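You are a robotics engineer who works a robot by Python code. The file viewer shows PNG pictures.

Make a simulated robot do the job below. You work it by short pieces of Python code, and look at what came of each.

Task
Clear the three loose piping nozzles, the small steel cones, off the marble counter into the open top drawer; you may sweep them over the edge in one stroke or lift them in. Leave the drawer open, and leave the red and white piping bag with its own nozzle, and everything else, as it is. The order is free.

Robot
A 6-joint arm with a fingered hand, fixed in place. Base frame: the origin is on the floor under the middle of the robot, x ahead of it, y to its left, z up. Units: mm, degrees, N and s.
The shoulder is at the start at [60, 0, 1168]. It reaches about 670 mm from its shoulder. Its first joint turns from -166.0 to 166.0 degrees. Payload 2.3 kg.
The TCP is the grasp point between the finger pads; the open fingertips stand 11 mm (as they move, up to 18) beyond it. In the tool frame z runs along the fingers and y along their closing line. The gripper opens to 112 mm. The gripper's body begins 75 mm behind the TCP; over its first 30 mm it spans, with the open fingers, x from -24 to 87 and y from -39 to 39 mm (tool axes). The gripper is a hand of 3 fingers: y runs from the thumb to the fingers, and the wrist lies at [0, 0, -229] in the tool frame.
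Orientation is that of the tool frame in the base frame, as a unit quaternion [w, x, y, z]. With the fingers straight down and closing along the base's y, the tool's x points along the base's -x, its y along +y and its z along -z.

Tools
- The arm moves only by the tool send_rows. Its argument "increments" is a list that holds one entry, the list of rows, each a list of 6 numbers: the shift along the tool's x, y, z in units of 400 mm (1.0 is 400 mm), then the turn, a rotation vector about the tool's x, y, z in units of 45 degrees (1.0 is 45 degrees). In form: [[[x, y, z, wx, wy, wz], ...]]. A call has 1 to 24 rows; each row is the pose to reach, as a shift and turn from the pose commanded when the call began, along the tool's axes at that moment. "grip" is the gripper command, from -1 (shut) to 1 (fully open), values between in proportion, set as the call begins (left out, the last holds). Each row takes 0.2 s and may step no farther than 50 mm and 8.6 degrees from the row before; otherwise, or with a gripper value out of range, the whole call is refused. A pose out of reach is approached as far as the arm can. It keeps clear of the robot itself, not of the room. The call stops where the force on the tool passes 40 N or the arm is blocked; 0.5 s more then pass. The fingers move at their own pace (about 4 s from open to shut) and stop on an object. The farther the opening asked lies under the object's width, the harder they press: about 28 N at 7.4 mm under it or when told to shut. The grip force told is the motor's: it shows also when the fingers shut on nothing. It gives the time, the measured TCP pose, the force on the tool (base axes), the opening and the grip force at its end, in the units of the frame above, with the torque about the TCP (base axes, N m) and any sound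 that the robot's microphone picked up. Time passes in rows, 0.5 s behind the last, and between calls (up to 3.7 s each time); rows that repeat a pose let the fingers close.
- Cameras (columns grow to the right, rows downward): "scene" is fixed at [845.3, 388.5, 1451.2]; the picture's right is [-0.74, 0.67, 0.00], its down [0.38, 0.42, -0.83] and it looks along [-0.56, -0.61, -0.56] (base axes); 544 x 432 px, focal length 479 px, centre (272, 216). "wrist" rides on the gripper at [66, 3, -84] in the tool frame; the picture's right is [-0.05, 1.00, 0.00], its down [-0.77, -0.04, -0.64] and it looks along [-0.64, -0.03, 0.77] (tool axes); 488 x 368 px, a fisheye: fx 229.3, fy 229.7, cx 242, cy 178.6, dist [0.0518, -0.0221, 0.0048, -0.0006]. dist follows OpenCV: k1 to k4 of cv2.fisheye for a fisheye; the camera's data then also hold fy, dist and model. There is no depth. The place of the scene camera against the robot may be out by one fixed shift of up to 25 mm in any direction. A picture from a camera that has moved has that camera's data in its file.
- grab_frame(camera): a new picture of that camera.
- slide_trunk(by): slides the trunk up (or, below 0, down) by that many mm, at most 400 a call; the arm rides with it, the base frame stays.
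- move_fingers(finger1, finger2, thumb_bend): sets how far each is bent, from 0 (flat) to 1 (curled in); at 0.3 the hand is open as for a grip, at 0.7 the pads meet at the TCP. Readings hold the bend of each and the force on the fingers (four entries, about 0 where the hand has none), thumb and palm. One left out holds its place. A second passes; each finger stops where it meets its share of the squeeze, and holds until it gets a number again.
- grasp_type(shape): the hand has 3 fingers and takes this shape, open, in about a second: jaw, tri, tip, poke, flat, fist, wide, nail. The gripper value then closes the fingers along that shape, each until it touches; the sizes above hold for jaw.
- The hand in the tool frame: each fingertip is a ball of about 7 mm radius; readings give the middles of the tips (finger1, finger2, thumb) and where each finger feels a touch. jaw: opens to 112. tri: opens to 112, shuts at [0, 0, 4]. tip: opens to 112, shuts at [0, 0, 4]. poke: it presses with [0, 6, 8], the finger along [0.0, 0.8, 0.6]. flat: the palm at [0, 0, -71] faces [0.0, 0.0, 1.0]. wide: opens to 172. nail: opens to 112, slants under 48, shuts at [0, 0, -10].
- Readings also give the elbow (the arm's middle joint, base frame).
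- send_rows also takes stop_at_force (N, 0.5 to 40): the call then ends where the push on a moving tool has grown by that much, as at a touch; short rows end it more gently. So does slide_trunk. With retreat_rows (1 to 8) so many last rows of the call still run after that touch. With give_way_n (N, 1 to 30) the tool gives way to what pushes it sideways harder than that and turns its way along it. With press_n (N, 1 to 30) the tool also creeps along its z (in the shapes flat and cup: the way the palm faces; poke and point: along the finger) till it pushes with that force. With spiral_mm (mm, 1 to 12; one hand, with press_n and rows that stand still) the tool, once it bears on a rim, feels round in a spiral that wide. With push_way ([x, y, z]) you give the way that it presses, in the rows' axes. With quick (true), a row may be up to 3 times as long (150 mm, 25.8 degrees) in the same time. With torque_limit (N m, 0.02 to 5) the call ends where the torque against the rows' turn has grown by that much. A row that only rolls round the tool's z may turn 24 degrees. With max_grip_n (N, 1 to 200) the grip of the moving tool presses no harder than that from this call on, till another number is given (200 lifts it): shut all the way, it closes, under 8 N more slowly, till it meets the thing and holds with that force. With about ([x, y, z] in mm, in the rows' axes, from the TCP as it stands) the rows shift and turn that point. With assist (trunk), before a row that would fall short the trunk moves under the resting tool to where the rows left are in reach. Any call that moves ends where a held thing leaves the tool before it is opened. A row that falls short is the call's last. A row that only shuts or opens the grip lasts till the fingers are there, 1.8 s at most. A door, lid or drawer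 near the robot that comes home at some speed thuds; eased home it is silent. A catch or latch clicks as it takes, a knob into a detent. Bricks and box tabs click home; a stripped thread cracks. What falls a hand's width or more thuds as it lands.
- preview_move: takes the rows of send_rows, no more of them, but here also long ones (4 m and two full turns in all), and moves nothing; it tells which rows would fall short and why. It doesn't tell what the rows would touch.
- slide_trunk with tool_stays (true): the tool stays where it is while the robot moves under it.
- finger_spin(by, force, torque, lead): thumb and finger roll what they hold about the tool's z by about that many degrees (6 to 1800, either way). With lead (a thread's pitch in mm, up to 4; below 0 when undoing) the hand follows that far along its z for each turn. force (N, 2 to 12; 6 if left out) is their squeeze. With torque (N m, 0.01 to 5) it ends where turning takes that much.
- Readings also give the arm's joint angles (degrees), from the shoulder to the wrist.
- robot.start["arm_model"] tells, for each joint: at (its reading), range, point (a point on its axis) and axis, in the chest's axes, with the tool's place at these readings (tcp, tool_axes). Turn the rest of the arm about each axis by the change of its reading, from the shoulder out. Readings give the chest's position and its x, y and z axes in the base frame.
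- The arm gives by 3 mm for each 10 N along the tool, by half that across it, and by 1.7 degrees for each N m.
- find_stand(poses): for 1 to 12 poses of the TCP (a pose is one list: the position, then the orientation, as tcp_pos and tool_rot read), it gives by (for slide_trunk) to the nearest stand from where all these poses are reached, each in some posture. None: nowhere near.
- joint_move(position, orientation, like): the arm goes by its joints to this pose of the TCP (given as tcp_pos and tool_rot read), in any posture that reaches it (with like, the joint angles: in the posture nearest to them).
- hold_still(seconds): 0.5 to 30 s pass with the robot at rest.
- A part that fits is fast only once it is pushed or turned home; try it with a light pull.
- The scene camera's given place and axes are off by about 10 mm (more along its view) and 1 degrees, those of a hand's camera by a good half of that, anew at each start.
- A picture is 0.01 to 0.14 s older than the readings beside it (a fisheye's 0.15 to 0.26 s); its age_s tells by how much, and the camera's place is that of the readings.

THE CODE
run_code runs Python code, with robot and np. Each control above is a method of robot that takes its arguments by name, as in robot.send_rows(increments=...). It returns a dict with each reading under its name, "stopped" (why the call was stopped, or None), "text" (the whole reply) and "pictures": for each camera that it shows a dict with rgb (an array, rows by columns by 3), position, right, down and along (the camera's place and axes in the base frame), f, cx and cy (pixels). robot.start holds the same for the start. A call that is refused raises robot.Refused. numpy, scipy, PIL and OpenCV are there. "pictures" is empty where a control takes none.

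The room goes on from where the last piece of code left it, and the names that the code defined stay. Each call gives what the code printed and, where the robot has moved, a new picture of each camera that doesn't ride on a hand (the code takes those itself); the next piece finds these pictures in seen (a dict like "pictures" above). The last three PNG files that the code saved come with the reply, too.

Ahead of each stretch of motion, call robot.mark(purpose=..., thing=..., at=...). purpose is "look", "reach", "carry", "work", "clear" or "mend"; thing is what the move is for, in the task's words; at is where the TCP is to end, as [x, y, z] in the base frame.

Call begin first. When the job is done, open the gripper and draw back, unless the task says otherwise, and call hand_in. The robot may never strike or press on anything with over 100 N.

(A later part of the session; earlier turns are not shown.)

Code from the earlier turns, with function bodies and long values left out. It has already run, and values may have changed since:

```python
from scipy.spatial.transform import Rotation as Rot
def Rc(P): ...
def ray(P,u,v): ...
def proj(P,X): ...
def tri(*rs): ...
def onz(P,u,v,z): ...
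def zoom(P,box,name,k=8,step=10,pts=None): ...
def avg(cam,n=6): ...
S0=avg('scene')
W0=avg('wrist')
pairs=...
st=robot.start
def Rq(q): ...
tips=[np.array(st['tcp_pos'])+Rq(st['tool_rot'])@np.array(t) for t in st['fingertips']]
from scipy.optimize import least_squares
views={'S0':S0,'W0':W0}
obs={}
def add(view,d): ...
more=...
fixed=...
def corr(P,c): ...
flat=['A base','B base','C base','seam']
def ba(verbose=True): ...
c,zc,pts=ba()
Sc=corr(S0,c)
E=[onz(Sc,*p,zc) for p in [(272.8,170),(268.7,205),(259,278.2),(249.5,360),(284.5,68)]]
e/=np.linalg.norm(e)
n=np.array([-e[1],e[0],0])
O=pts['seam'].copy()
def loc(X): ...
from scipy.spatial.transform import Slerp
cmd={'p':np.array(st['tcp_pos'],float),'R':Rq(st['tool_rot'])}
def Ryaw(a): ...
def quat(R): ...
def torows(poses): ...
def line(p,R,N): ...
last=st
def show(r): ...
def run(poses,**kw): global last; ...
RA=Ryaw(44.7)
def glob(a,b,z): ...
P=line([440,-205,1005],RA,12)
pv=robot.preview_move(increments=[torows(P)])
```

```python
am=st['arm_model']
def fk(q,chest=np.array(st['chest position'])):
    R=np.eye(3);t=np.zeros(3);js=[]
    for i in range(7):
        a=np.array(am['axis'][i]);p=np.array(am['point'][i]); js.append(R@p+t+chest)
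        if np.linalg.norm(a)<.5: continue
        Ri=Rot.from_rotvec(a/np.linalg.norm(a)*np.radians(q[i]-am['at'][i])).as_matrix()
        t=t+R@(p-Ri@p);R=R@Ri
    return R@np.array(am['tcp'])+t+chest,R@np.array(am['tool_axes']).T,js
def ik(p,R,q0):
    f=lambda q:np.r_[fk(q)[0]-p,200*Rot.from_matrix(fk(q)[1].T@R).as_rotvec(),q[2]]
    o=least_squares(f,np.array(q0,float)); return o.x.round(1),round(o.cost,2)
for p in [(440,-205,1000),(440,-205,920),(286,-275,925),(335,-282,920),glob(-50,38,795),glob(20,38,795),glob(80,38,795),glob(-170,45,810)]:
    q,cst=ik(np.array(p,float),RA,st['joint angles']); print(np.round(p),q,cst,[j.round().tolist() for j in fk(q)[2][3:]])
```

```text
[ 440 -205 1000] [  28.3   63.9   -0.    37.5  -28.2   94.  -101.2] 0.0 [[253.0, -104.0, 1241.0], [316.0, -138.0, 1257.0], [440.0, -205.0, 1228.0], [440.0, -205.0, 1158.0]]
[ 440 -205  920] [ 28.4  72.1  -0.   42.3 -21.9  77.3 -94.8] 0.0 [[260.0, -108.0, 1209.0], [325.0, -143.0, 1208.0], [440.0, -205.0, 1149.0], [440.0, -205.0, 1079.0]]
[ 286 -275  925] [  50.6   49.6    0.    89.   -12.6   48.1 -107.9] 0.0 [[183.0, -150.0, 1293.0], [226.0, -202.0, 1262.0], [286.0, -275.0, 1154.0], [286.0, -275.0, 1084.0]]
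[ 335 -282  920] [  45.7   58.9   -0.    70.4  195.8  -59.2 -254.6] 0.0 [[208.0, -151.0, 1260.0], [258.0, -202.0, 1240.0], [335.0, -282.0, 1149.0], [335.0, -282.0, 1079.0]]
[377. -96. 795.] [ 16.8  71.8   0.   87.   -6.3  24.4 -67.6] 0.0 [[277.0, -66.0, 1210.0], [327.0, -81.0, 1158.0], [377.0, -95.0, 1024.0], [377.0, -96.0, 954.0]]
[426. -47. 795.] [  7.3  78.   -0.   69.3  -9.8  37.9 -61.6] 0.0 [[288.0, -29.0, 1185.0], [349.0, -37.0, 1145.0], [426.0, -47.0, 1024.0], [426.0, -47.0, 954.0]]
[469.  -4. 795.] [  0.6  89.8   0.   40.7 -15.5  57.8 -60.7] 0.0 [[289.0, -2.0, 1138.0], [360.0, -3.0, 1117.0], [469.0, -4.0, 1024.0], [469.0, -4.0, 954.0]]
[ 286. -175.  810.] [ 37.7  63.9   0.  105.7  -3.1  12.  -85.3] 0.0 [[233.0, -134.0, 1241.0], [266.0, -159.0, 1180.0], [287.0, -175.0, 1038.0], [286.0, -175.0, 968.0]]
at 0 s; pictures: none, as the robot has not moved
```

```python
def g(wd): return wd/56-1
robot.mark(purpose='reach',thing='loose piping nozzle by the plate',at=[440,-205,922])
r=run(line([440,-205,995],RA,12),grip=g(44))
def snap(name):
    Wn=avg('wrist',5); Wn['tcp']=np.array(last['tcp_pos']);Wn['R']=Rq(last['tool_rot'])
    Wn['tips']=[Wn['tcp']+Wn['R']@np.array(t) for t in last['fingertips']]
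    Sn=avg('scene',5); views['W'+name]=Wn; views['S'+name]=Sn; return Wn,Sn
W1,S1=snap('1')
K=['A top','A base','B top','B base','C top','C base','bagtail1','bagtail2','red tip','seam','ram']
zoom(W1,(0,0,488,368),'w.png',k=3,step=20,pts=[proj(corr(W1,c),X) for X in [pts[k] for k in K]+W1['tips']])
zoom(S1,(160,110,300,270),'s.png',k=8,pts=[proj(corr(S1,c),X) for X in W1['tips']])
```

```text
{'stopped': None, 'clock': 2.9, 'tcp_pos': [442.0, -207.0, 993.7], 'tool_rot': [-0.003, 0.385, 0.923, 0.002], 'ft_force': [-0.8, 0.5, -0.2], 'torque': [0.0, 0.0, 0.01], 'grip_width': 44.6, 'grip_force': 0.1, 'shape': 'jaw', 'bend': [0.55, 0.55, 0.54], 'finger forces': [0.0, 0.1, 0.1, 0.0, 0.1, 0.1], 'fingertips': [[9.4, 29.5, 4.0], [-10.4, 28.7, 4.3], [0.4, -30.7, 3.1]], 'joint angles': [28.4, 66.9, 0.0, 33.1, -29.1, 96.2, -102.2], "joints allow a turn about the tool's z of": [270.0, -70.0], 'trunk travel left (down, up)': [-523.0, 67.0]}
at 3 s; pictures: scene, w.png, s.png
```

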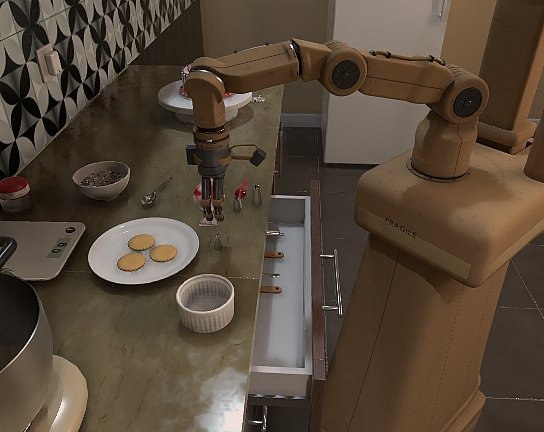

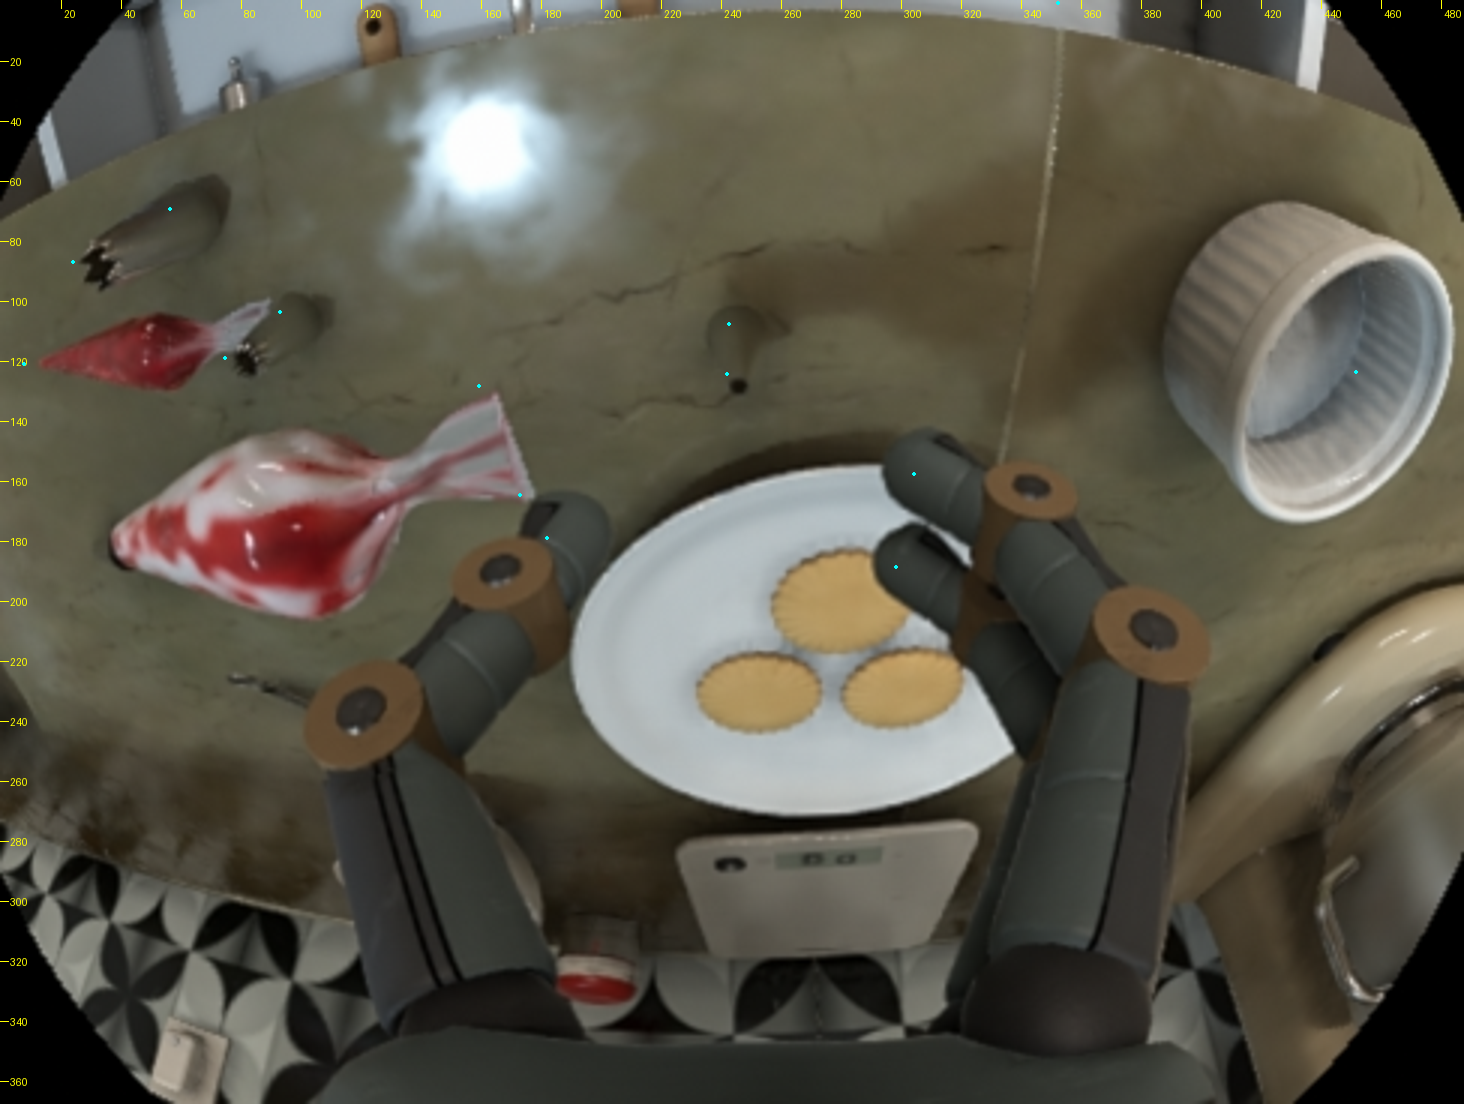

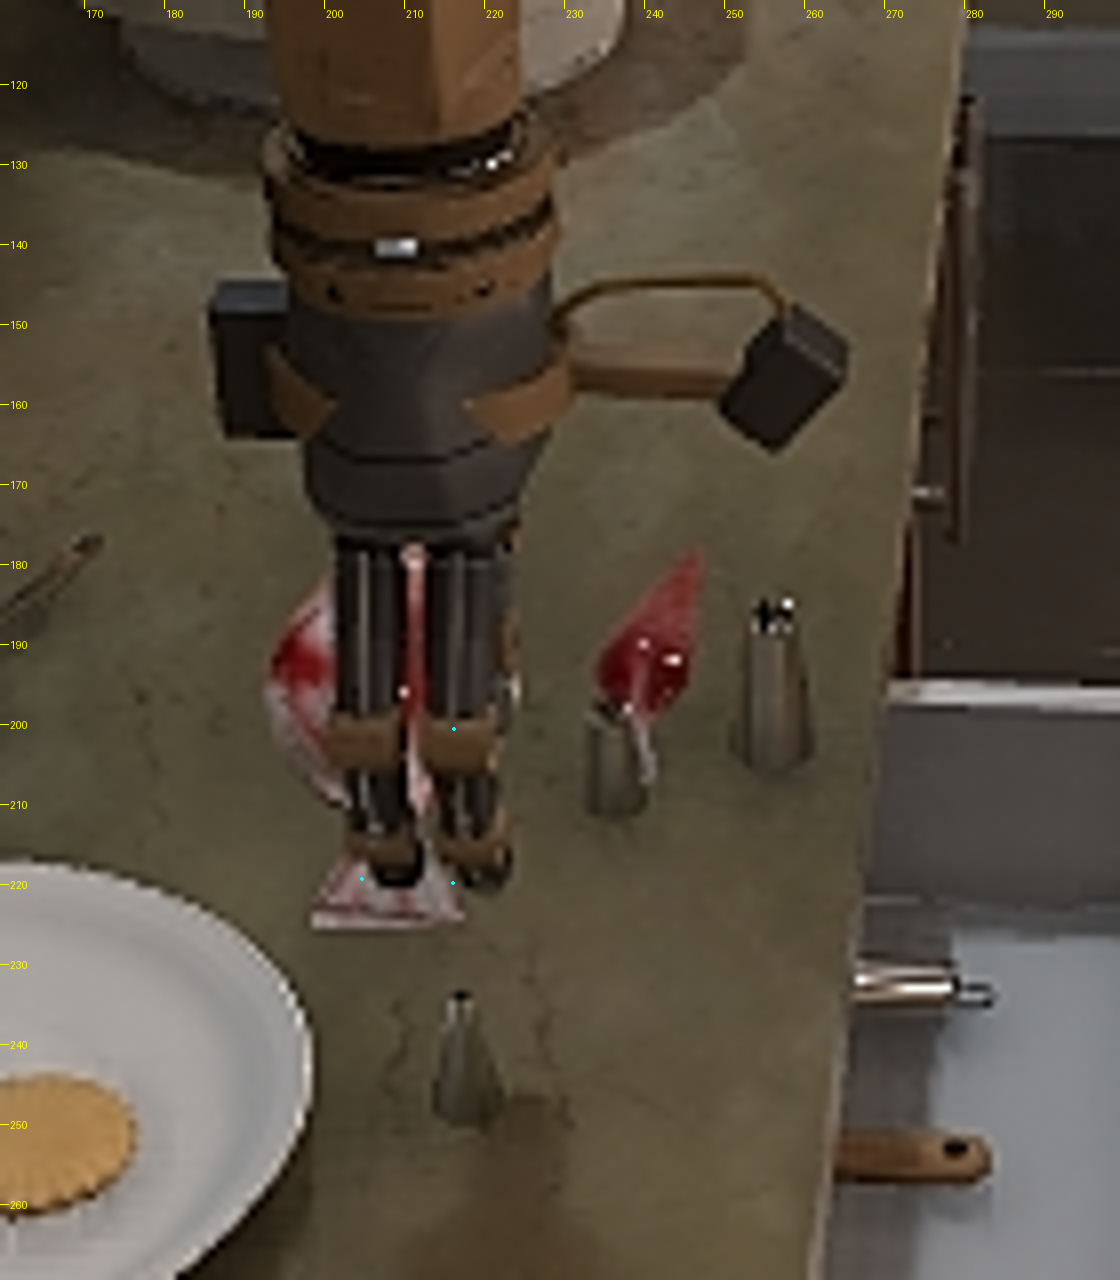

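```python
def enh(P,gain=2.0,off=30): return (P['rgb']-off)*gain
zoom(enh(W1),(5,45,135,145),'w.png',k=11)
zoom(enh(W1),(160,90,350,215),'w2.png',k=8)
zoom(W1,(330,0,488,190),'w3.png',k=6)
```

```text
at 3 s; pictures: w.png, w2.png, w3.png
```

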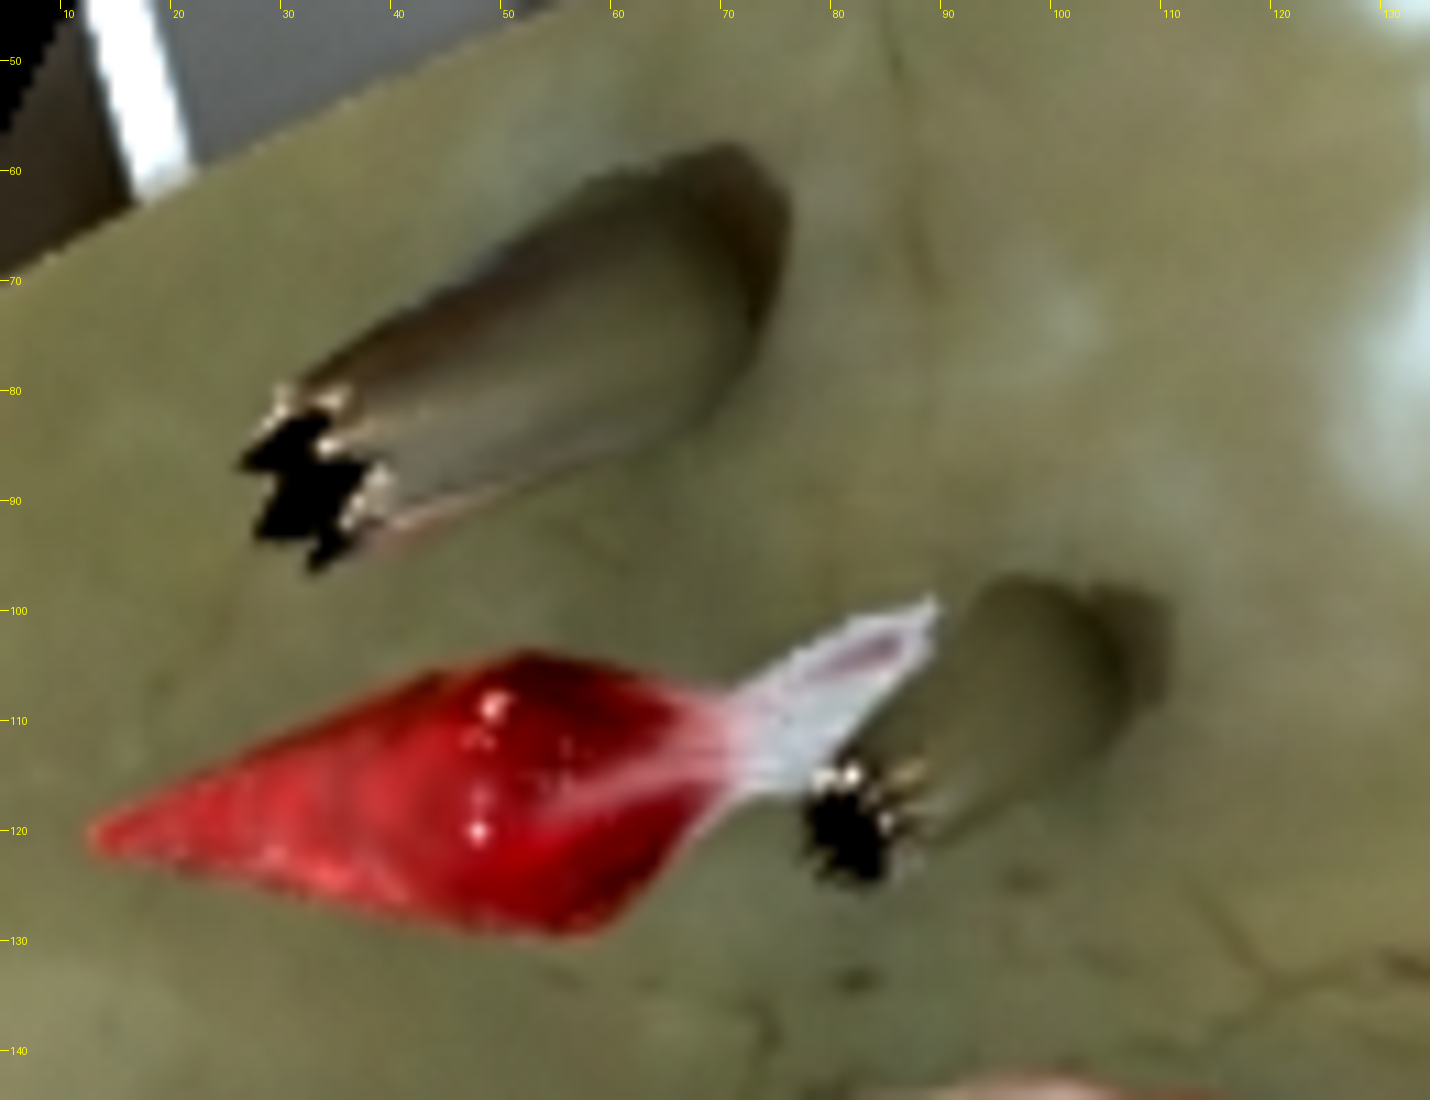

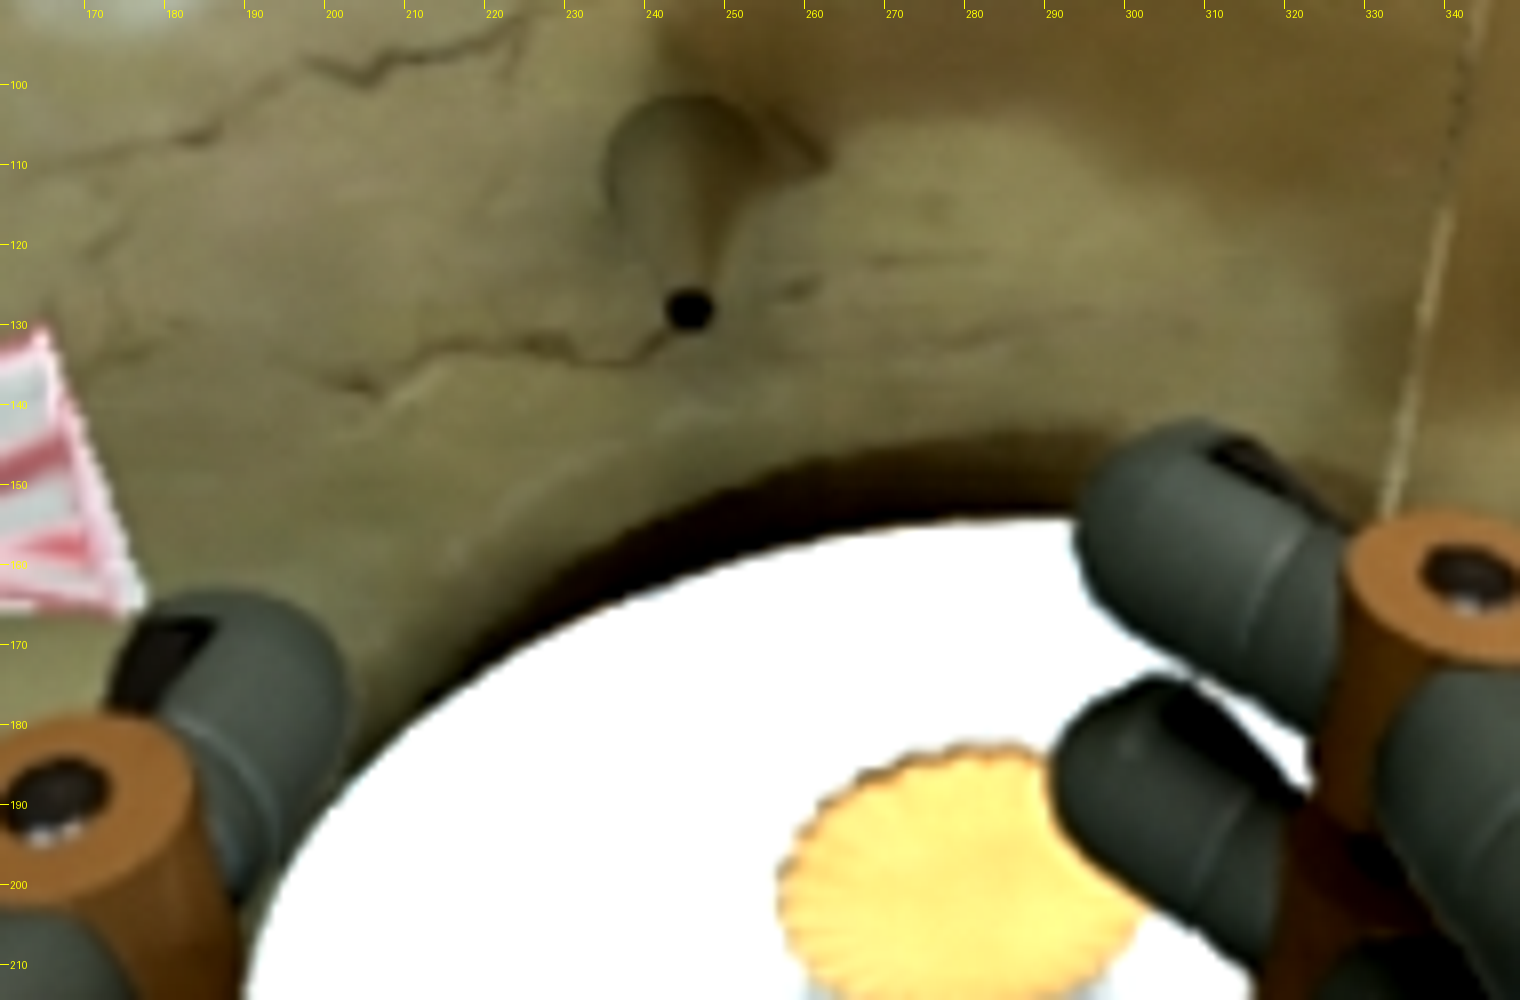

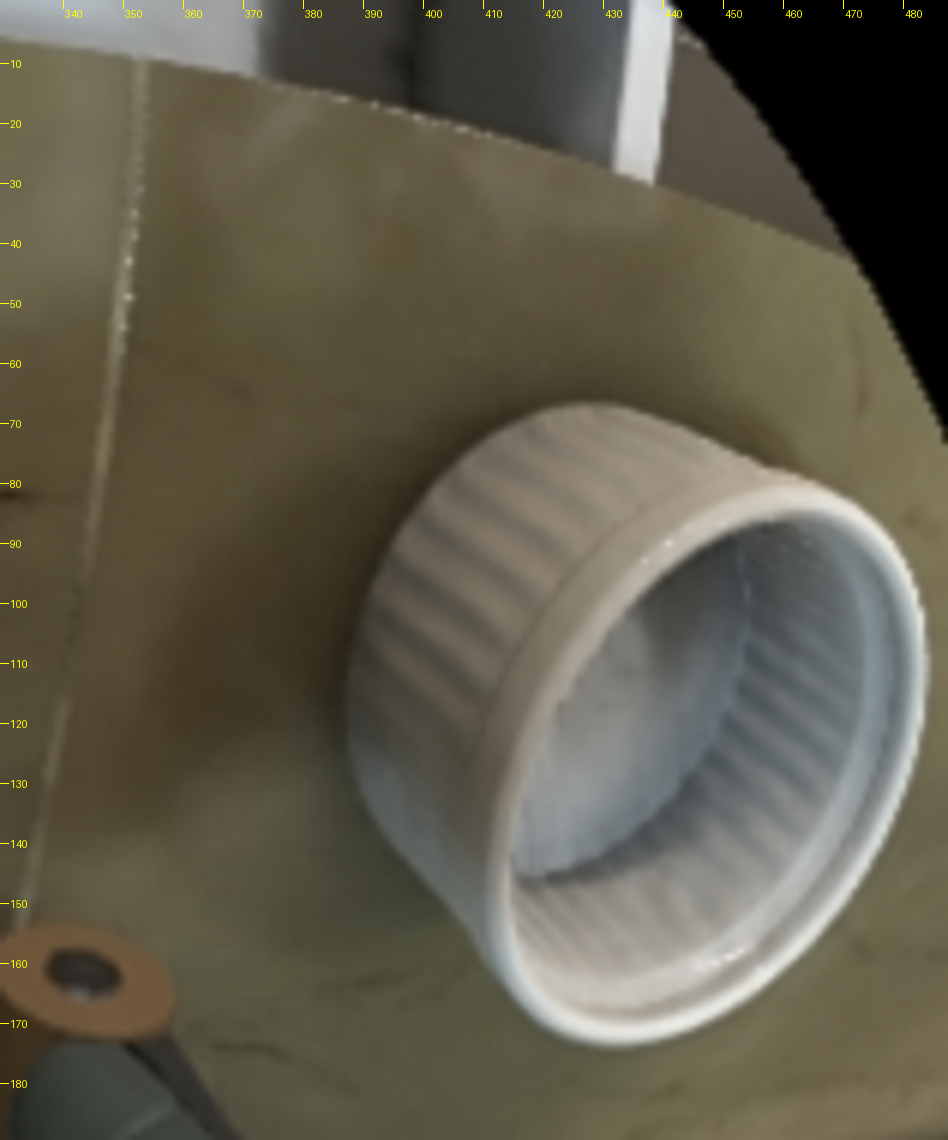

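```python
add('W1',{'A top':(245.7,128.2),'A base':(245.5,111.5),'B top':(82.2,119.6),'B base':(97.5,106.3),'C top':(31.5,88.3),'C base':(62.5,73),'red tip':(12.8,120.5),
 'bagtail2':(165,130.5),'bagtail1':(177.7,165.5),'seam':(353,9.3),'hole':(123.7,8.5)})
fixed=fixed[:3]+[('W1',W1['tips'][0],(308.7,157.3),1.),('W1',W1['tips'][1],(304.5,187),1.),('W1',W1['tips'][2],(188.3,177.8),1.),('W0',tips[0],(372,154.5),3.),('W0',tips[2],(128.5,179.5),3.)]
print(W1['position'],W1['R'].T@(W1['position']-W1['tcp']),W0['R'].T@(W0['position']-W0['tcp']))
dv={}
def corrv(name,c,dv):
    Q=corr(views[name],c)
    if name in dv:
        d=dv[name]; Rr=Rot.from_rotvec(np.radians(d[3:])).as_matrix()
        Q['position']=Q['position']+d[:3]; Q['right'],Q['down'],Q['along']=(Rr@Rc(Q)).T
    return Q
def ba(verbose=True):
    names=[k for k in obs if len(obs[k])>1]
    wv=sorted({v for k in names for v in obs[k] if v[0]=='W'})
    X0=[tri(*[ray(views[v],*p) for v,p in obs[k].items()])[0] for k in names]
    m=13+3*len(names)
    def res(x):
        c=x[:12]; dv={v:x[m+6*j:m+6*j+6] for j,v in enumerate(wv)}
        V={k:corrv(k,c,dv) for k in ['S0']+wv}
        r=list(c/np.array([12,12,18,.8,.8,.8,4,4,6,.5,.5,.5]))
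        for v in wv: r+=list(dv[v]/np.array([1.,1.,1.,.2,.2,.2]))
        PX={}
        for i,k in enumerate(names):
            X=x[13+3*i:16+3*i]; PX[k]=X
            for v,p in obs[k].items(): r+=list((proj(V[v],X)-p)/0.6)
            if k in flat: r.append((X[2]-x[12])/1.)
        for k in 'ABC': r+=list((PX[k+' top']-PX[k+' base'])[:2]/.5)
        for v,X,p,s in fixed: r+=list((proj(corr(views[v],c),X)-p)/s)
        return np.array(r)
    o=least_squares(res,np.r_[np.zeros(12),900,np.ravel(X0),np.zeros(6*len(wv))],loss='soft_l1')
    pts={k:o.x[13+3*i:16+3*i] for i,k in enumerate(names)}
    dv={v:o.x[m+6*j:m+6*j+6] for j,v in enumerate(wv)}
    sd=np.sqrt(np.diag(np.linalg.inv(o.jac.T@o.jac)))
    if verbose:
        print('c',o.x[:13].round(2).tolist(),'sd',sd[:13].round(2),'cost',o.cost); print({k:v.round(2).tolist() for k,v in dv.items()})
        for i,k in enumerate(names): print(k,pts[k].round(1),sd[13+3*i:16+3*i].round(1),{v:tuple((proj(corrv(v,o.x[:12],dv),pts[k])-p).round(1).tolist()) for v,p in obs[k].items()})
        print([(v,(proj(corr(views[v],o.x[:12]),X)-p).round(1).tolist()) for v,X,p,s in fixed])
    return o.x[:12],o.x[12],pts,dv
c,zc,pts,dv=ba()
```

```text
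[ 398.9 -156.3 1079.3] [ 66.95651056   5.16336502 -85.12123915] [ 65.03693953   2.46976306 -84.13023694]
c [4.03, -7.87, -16.18, -0.03, -0.5, -0.14, -5.17, -3.27, -3.19, -0.06, -0.07, 0.3, 900.98] sd [5.   4.24 5.99 0.29 0.34 0.32 0.74 0.67 1.09 0.3  0.31 0.32 2.37] cost 16.842855540803697
{'W0': [0.09, 0.01, -0.01, 0.12, -0.04, -0.16], 'W1': [-0.32, -0.07, 0.32, -0.07, 0.08, 0.1]}
A top [ 443.3 -210.   932.2] [1.6 1.4 2.4] {'S0': (-0.2, -0.0), 'W0': (0.1, 0.0), 'W1': (0.1, -0.0)}
A base [ 443.5 -209.9  901. ] [1.6 1.4 2.5] {'S0': (-0.0, -0.1), 'W0': (-0.1, -0.1), 'W1': (-0.1, -0.1)}
B top [ 335.8 -288.7  929.2] [1.6 2.1 2.4] {'S0': (0.2, 0.2), 'W0': (0.3, -0.3), 'W1': (-0.2, 0.2)}
B base [ 335.7 -288.7  901.5] [1.6 2.1 2.5] {'S0': (-0.1, 0.1), 'W0': (-1.1, -0.2), 'W1': (0.6, -0.0)}
C top [ 286.9 -281.1  942.4] [1.7 2.1 2.2] {'S0': (-0.2, -0.1), 'W0': (0.4, 0.1), 'W1': (0.1, 0.2)}
C base [ 287.1 -281.1  900.6] [1.7 2.1 2.5] {'S0': (-0.0, -0.1), 'W0': (-0.8, 0.2), 'W1': (-0.1, -0.7)}
red tip [ 234.8 -376.3  901.5] [2.3 3.4 3.2] {'S0': (0.1, 0.1), 'W0': (0.1, -0.0), 'W1': (-0.0, 0.1)}
bagtail1 [ 430.4 -293.5  903.1] [1.8 2.3 2.9] {'S0': (-0.1, -0.0), 'W0': (0.2, -0.1), 'W1': (-0.1, 0.1)}
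bagtail2 [ 400.7 -268.7  902.9] [1.6 2.1 3. ] {'S0': (0.1, 0.2), 'W0': (0.0, 0.2), 'W1': (-0.1, -0.0)}
hole [ 260.  -235.4  772.6] [2.1 2.3 4. ] {'S0': (0.2, -0.0), 'W0': (0.3, 0.1), 'W1': (-0.1, 0.2)}
hole2 [ 340.2 -155.7  768.7] [2.1 2.3 4. ] {'S0': (-0.2, -0.1), 'W0': (0.2, -0.2)}
boxout [483.   79.4 837.5] [2.9 2.8 3.9] {'S0': (-0.8, -0.1), 'W0': (1.4, -0.5)}
boxin [481.   63.3 836.7] [2.6 2.  3.4] {'S0': (-0.2, -0.0), 'W0': (0.2, -0.1)}
frout [490.6 114.3 865.5] [2.7 2.1 3.2] {'S0': (0.1, 0.0), 'W0': (-0.2, 0.1)}
frin [502.2 102.6 864.4] [2.9 2.6 3.6] {'S0': (0.7, 0.1), 'W0': (-1.4, 0.5)}
hend [322.7   2.9 797.8] [2.2 2.  3.6] {'S0': (-0.1, -0.0), 'W0': (0.0, -0.0)}
seam [443.  -90.3 900.9] [1.7 1.4 2.3] {'S0': (-0.1, 0.0), 'W0': (-0.1, 0.2), 'W1': (-0.0, -0.1)}
ram [558.8 -83.9 943.3] [2.4 1.9 2.7] {'S0': (0.3, 0.2), 'W0': (-0.3, 0.3)}
[('S0', [-0.1, -0.2]), ('S0', [-0.4, 0.0]), ('S0', [1.1, -0.5]), ('W1', [0.4, -0.3]), ('W1', [-1.7, 0.3]), ('W1', [0.1, 0.1]), ('W0', [2.0, -1.2]), ('W0', [6.6, -1.7])]
at 3 s; pictures: none, as the robot has not moved
```

```python
robot.mark(purpose='reach',thing='loose piping nozzle by the plate',at=[442,-211,917])
r=run(line([441,-210,940],RA,6),grip=g(36))
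W2,S2=snap('2')
print(W2['R'].T@(W2['position']-W2['tcp']), robot.grab_frame(camera='wrist').keys())
zoom(enh(W2,1.6,15),(150,80,350,230),'w.png',k=7,pts=[proj(corr(W2,c),X) for X in [pts[k] for k in K]+W2['tips']])
zoom(W2,(0,0,488,368),'w2.png',k=3,step=20,pts=[proj(corr(W2,c),X) for X in [pts[k] for k in K]+W2['tips']])
zoom(S2,(160,130,300,290),'s.png',k=7,pts=[proj(corr(S2,c),X) for X in W2['tips']])
```

```text
{'stopped': None, 'clock': 4.3, 'tcp_pos': [444.6, -211.3, 938.1], 'tool_rot': [-0.002, 0.385, 0.923, 0.001], 'ft_force': [0.1, -0.9, -0.6], 'torque': [0.03, 0.0, -0.01], 'grip_width': 36.6, 'grip_force': 0.1, 'shape': 'jaw', 'bend': [0.58, 0.58, 0.57], 'finger forces': [0.1, 0.1, 0.1, 0.1, 0.0, 0.1], 'fingertips': [[9.7, 24.0, 3.7], [-9.9, 24.9, 4.1], [-0.2, -25.7, 2.9]], 'joint angles': [28.8, 73.9, 0.0, 33.8, -25.1, 86.2, -98.7], "joints allow a turn about the tool's z of": [270.0, -70.0], 'trunk travel left (down, up)': [-523.0, 67.0]}
[ 67.2245012    4.14990976 -85.39967615] dict_keys(['stopped', 'text', 'taken', 'pictures'])
at 4 s; pictures: scene, w.png, w2.png, s.png
```

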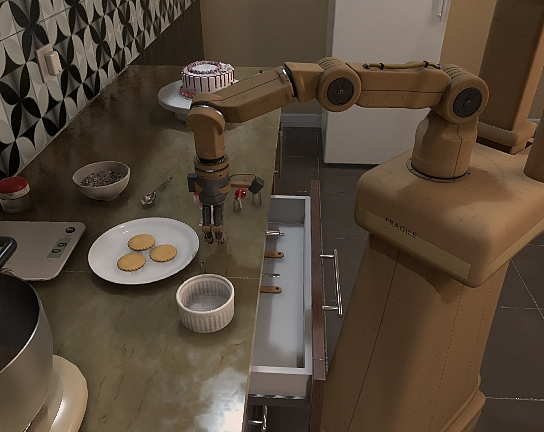

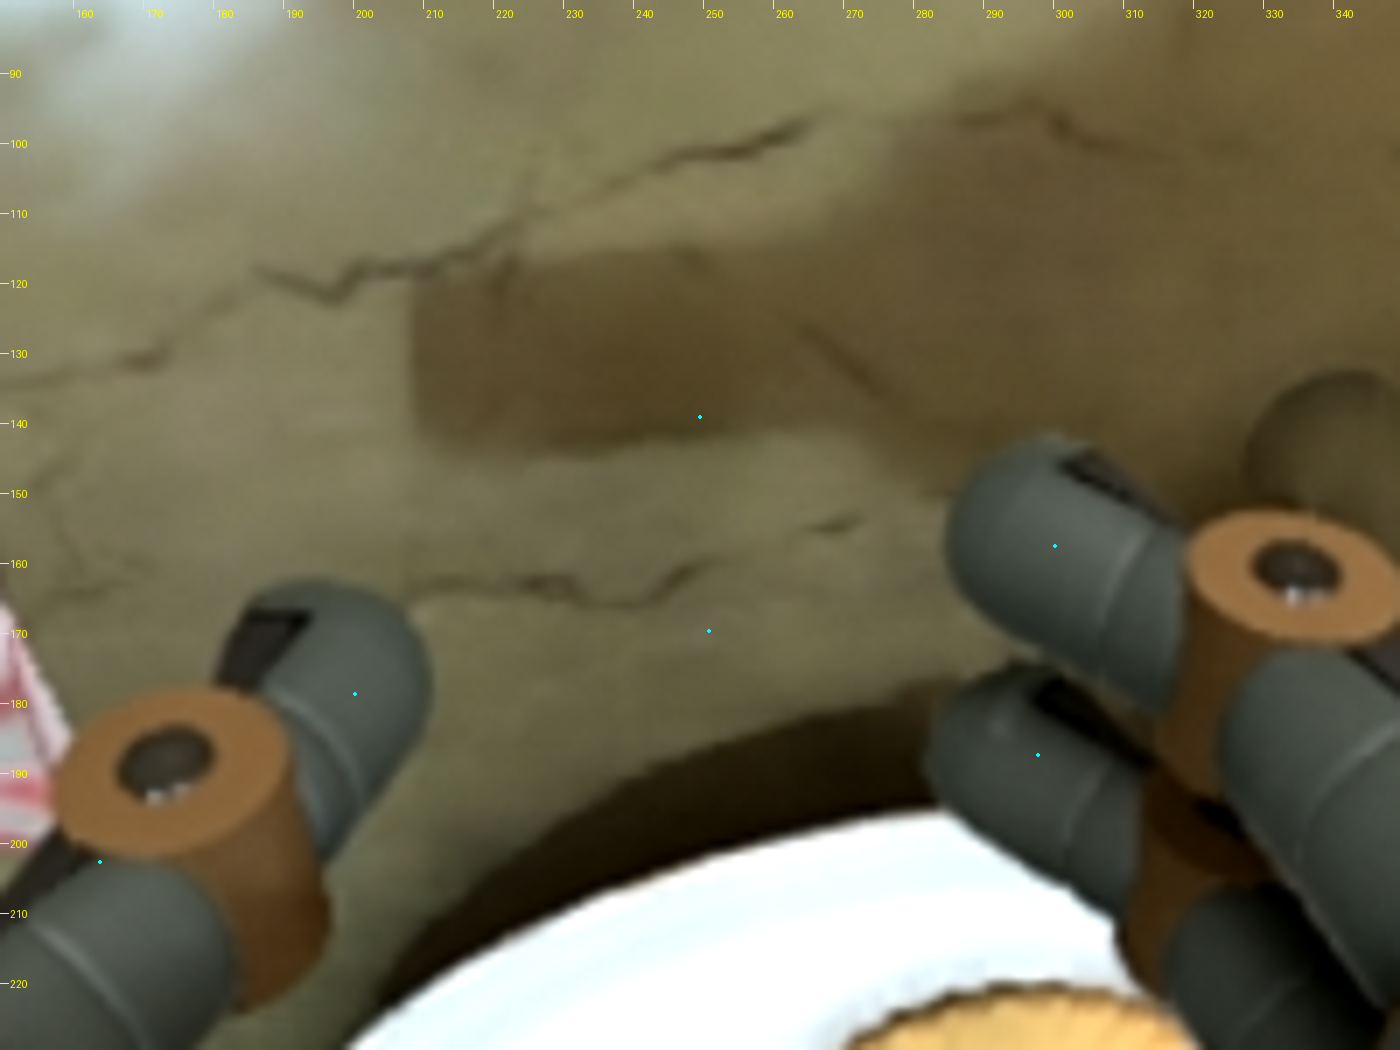

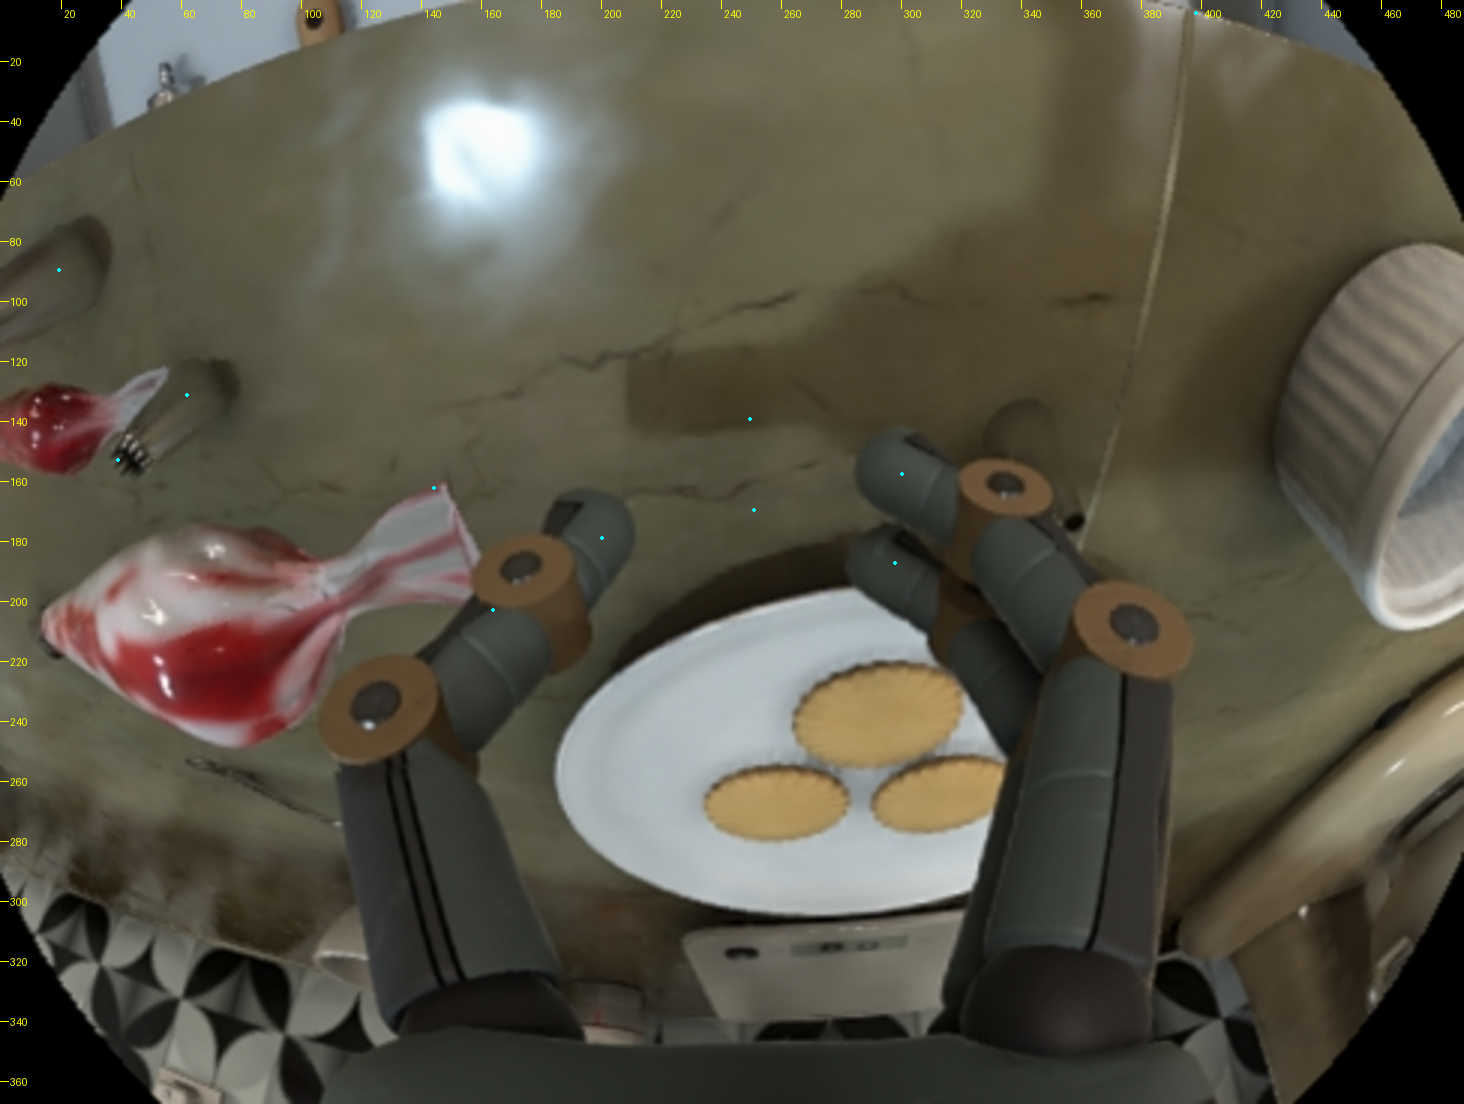

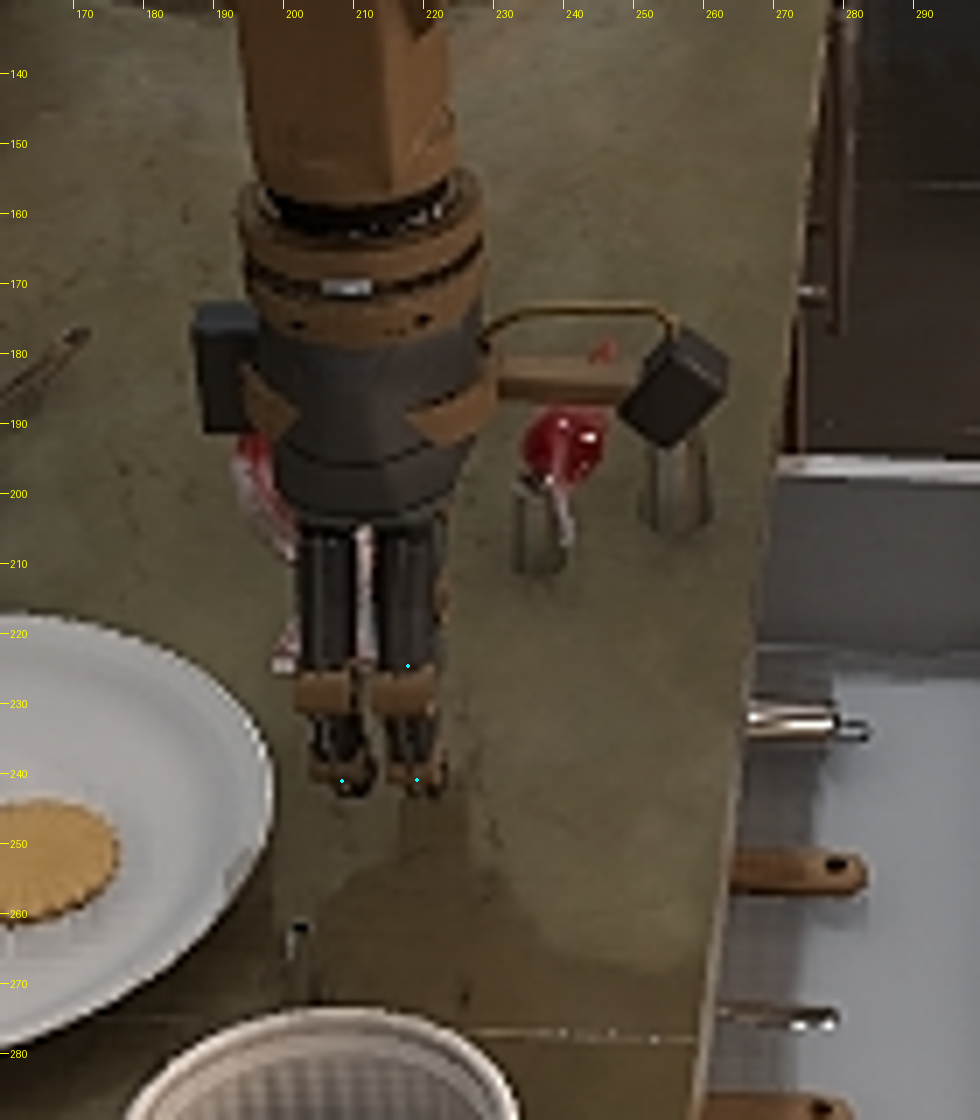

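```python
W2b,S2b=snap('2b')
zoom(enh(W2b,1.8,15),(290,100,420,220),'w.png',k=9)
zoom(enh(S2b,1.8,15),(175,230,245,300),'s.png',k=14)
Wc=corr(W2b,c);Sc=corr(S2b,c)
print(tri(ray(Wc,357.5,173.3),ray(Sc,202.4,262.2)), onz(Wc,357.5,173.3,932.2),onz(Sc,202.4,262.2,932.2), onz(Wc,340,146,901))
E=[onz(Sc,*p,zc) for p in [(272.8,170),(268.7,205),(259,278.2),(249.5,360),(284.5,68)]]
e=E[3]-E[0];e/=np.linalg.norm(e); n=np.array([-e[1],e[0],0]);O=pts['seam'].copy();print(e)
for k in pts: print(k,loc(pts[k]))
print('A now',loc(onz(Wc,357.5,173.3,932.2)),'tcp',loc(W2b['tcp']))
print('ram rim',[loc(onz(Sc,*p,pts['ram'][2])) for p in [(207,273.7),(175.7,296),(233.7,293),(203,313)]])
print('plate rim',[loc(onz(Sc,*p,918)) for p in [(198.5,243),(195,256),(185,267)]],[loc(onz(Wc,*p,918)) for p in [(285,195.5),(240,204)]])
```

```text
(array([ 502.72755455, -174.10553267,  918.84935189]), [0.2, 0.2]) [ 488.79011222 -172.27315372  932.2       ] [ 511.15038484 -160.42688848  932.2       ] [ 490.64868251 -172.87869449  901.        ]
[0.7122612  0.70191451 0.        ]
A top [-83.7 -85.5 932.2]
A base [-83.6 -85.5 901. ]
B top [-215.6  -66.1  929.2]
B base [-215.7  -66.   901.5]
C top [-245.1  -26.3  942.4]
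C base [-245.   -26.5  900.6]
red tip [-349.1  -57.6  901.5]
bagtail1 [-151.6 -135.9  903.1]
bagtail2 [-155.3  -97.3  902.9]
hole [-232.2   25.1  772.6]
hole2 [-119.1   25.6  768.7]
boxout [147.6  92.8 837.5]
boxin [134.9  82.8 836.7]
frout [177.5 112.3 865.5]
frin [177.6  95.9 864.4]
hend [-20.3 150.8 797.8]
seam [  0.    0.  900.9]
ram [ 87.  -76.7 943.3]
A now [-24.9 -90.5 932.2] tcp [-83.8 -87.3 938.1]
ram rim [array([ 41.2, -81.5, 943.3]), array([  95.9, -121.2,  943.3]), array([ 84. , -31.8, 943.3]), array([129.3, -72.2, 943.3])]
plate rim [array([ -72.5, -119.5,  918. ]), array([ -34. , -118.6,  918. ]), array([  -2.7, -130.2,  918. ])] [array([ -62. , -118.1,  918. ]), array([ -91.4, -124.2,  918. ])]
at 4 s; pictures: w.png, s.png
```

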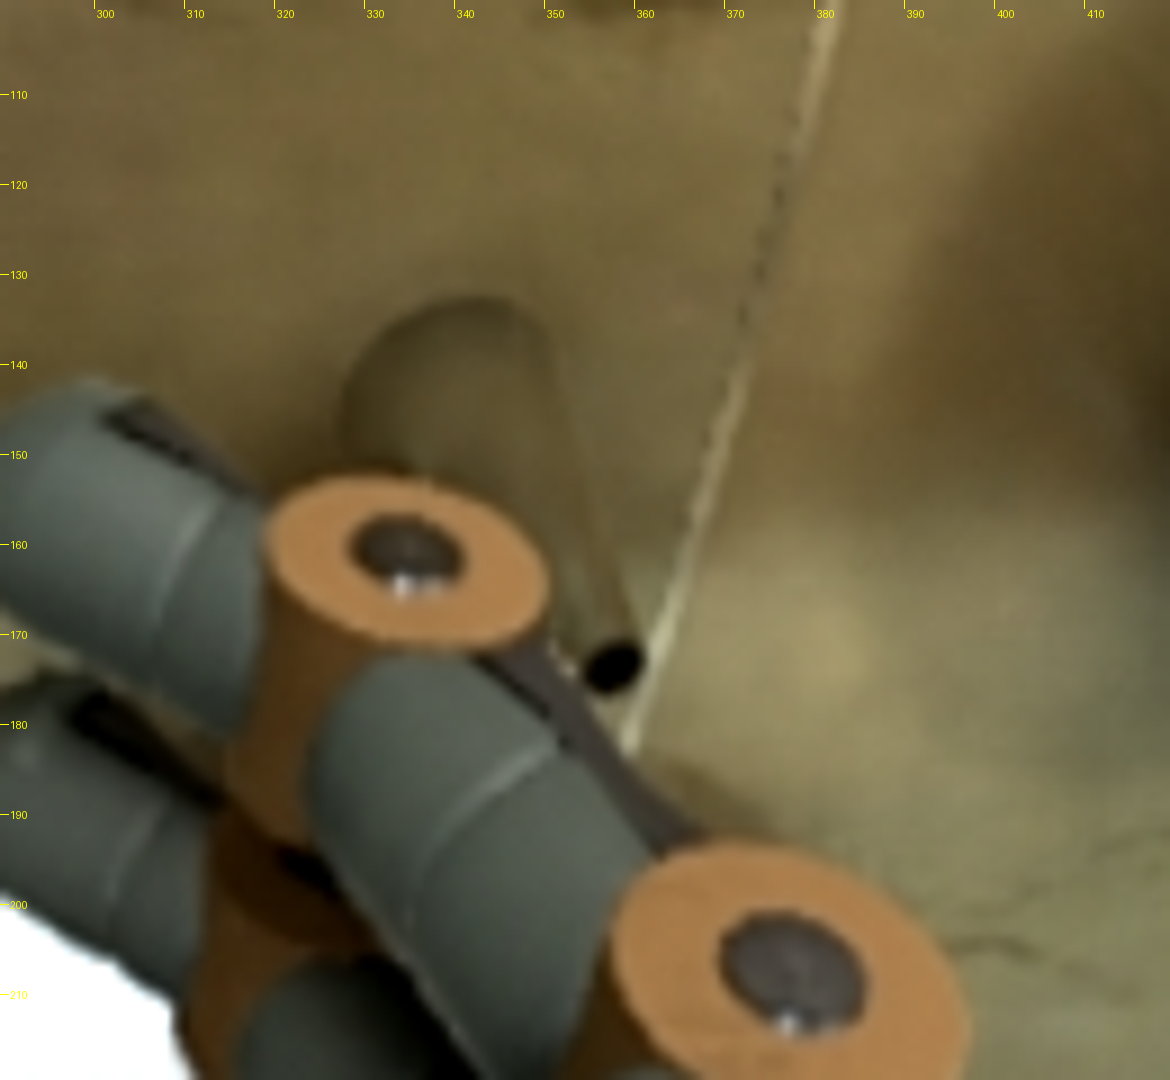

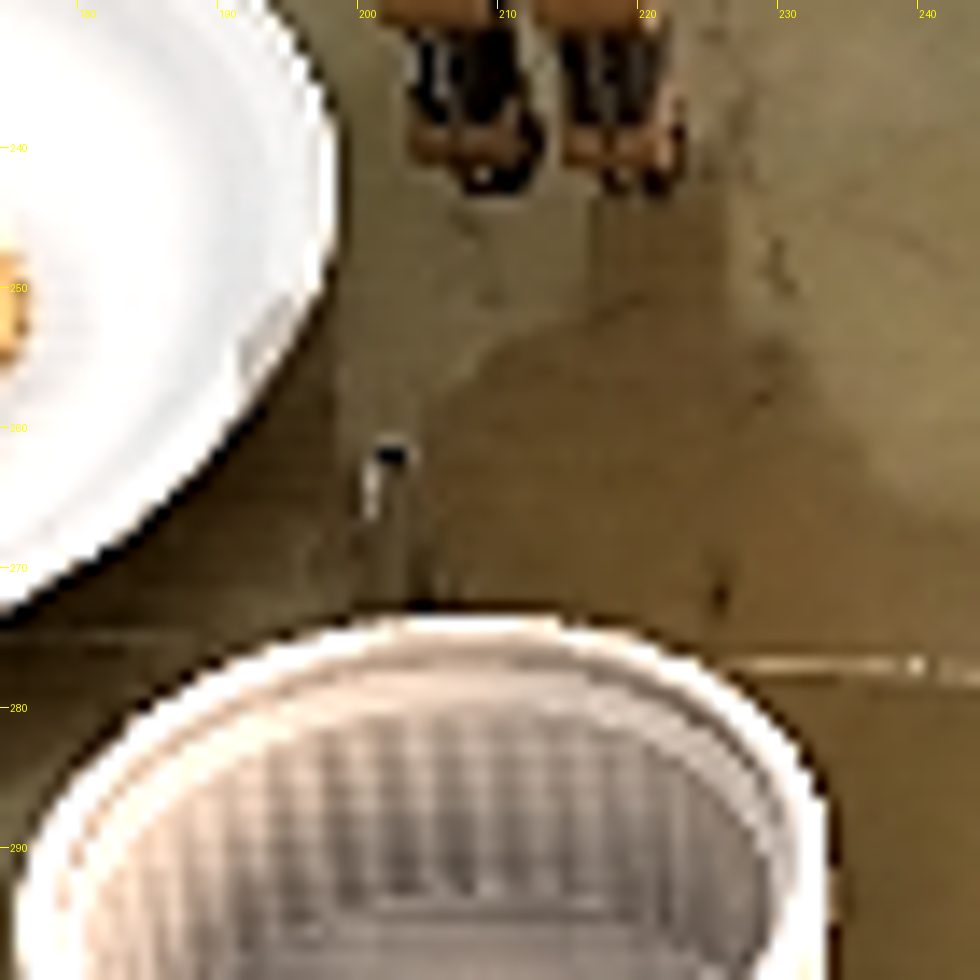

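```python
print(W2b['age_s'],S2b['age_s'])
robot.mark(purpose='look',thing='loose piping nozzle that has shifted',at=[441,-210,940])
last=robot.hold_still(seconds=0.5); show(last)
W3,S3=snap('3')
print(W3['R'].T@(W3['position']-W3['tcp']))
zoom(W3,(0,0,488,368),'w2.png',k=3,step=20,pts=[proj(corr(W3,c),X) for X in [pts[k] for k in K]+W3['tips']])
zoom(enh(W3,1.8,15),(290,100,440,220),'w.png',k=9)
zoom(enh(S3,1.8,15),(165,220,255,310),'s.png',k=12)
```

```text
0.225 0.069
{'stopped': None, 'clock': 4.8, 'tcp_pos': [444.8, -211.3, 938.6], 'tool_rot': [-0.002, 0.385, 0.923, 0.001], 'ft_force': [0.5, -0.7, 0.5], 'mean force': [-0.14, -0.12, 0.21], 'torque': [-0.03, -0.03, 0.02], 'grip_width': 36.6, 'grip_force': 0.1, 'shape': 'jaw', 'bend': [0.58, 0.58, 0.57], 'finger forces': [0.0, 0.0, 0.0, 0.0, 0.0, 0.1], 'fingertips': [[9.7, 24.0, 3.7], [-9.9, 24.9, 4.1], [-0.2, -25.7, 2.9]], 'joint angles': [28.8, 73.8, 0.0, 33.8, -25.0, 86.2, -98.7], 'trunk travel left (down, up)': [-523.0, 67.0]}
[ 67.29441399   4.07881907 -85.299385  ]
at 5 s; pictures: scene, w2.png, w.png, s.png
```

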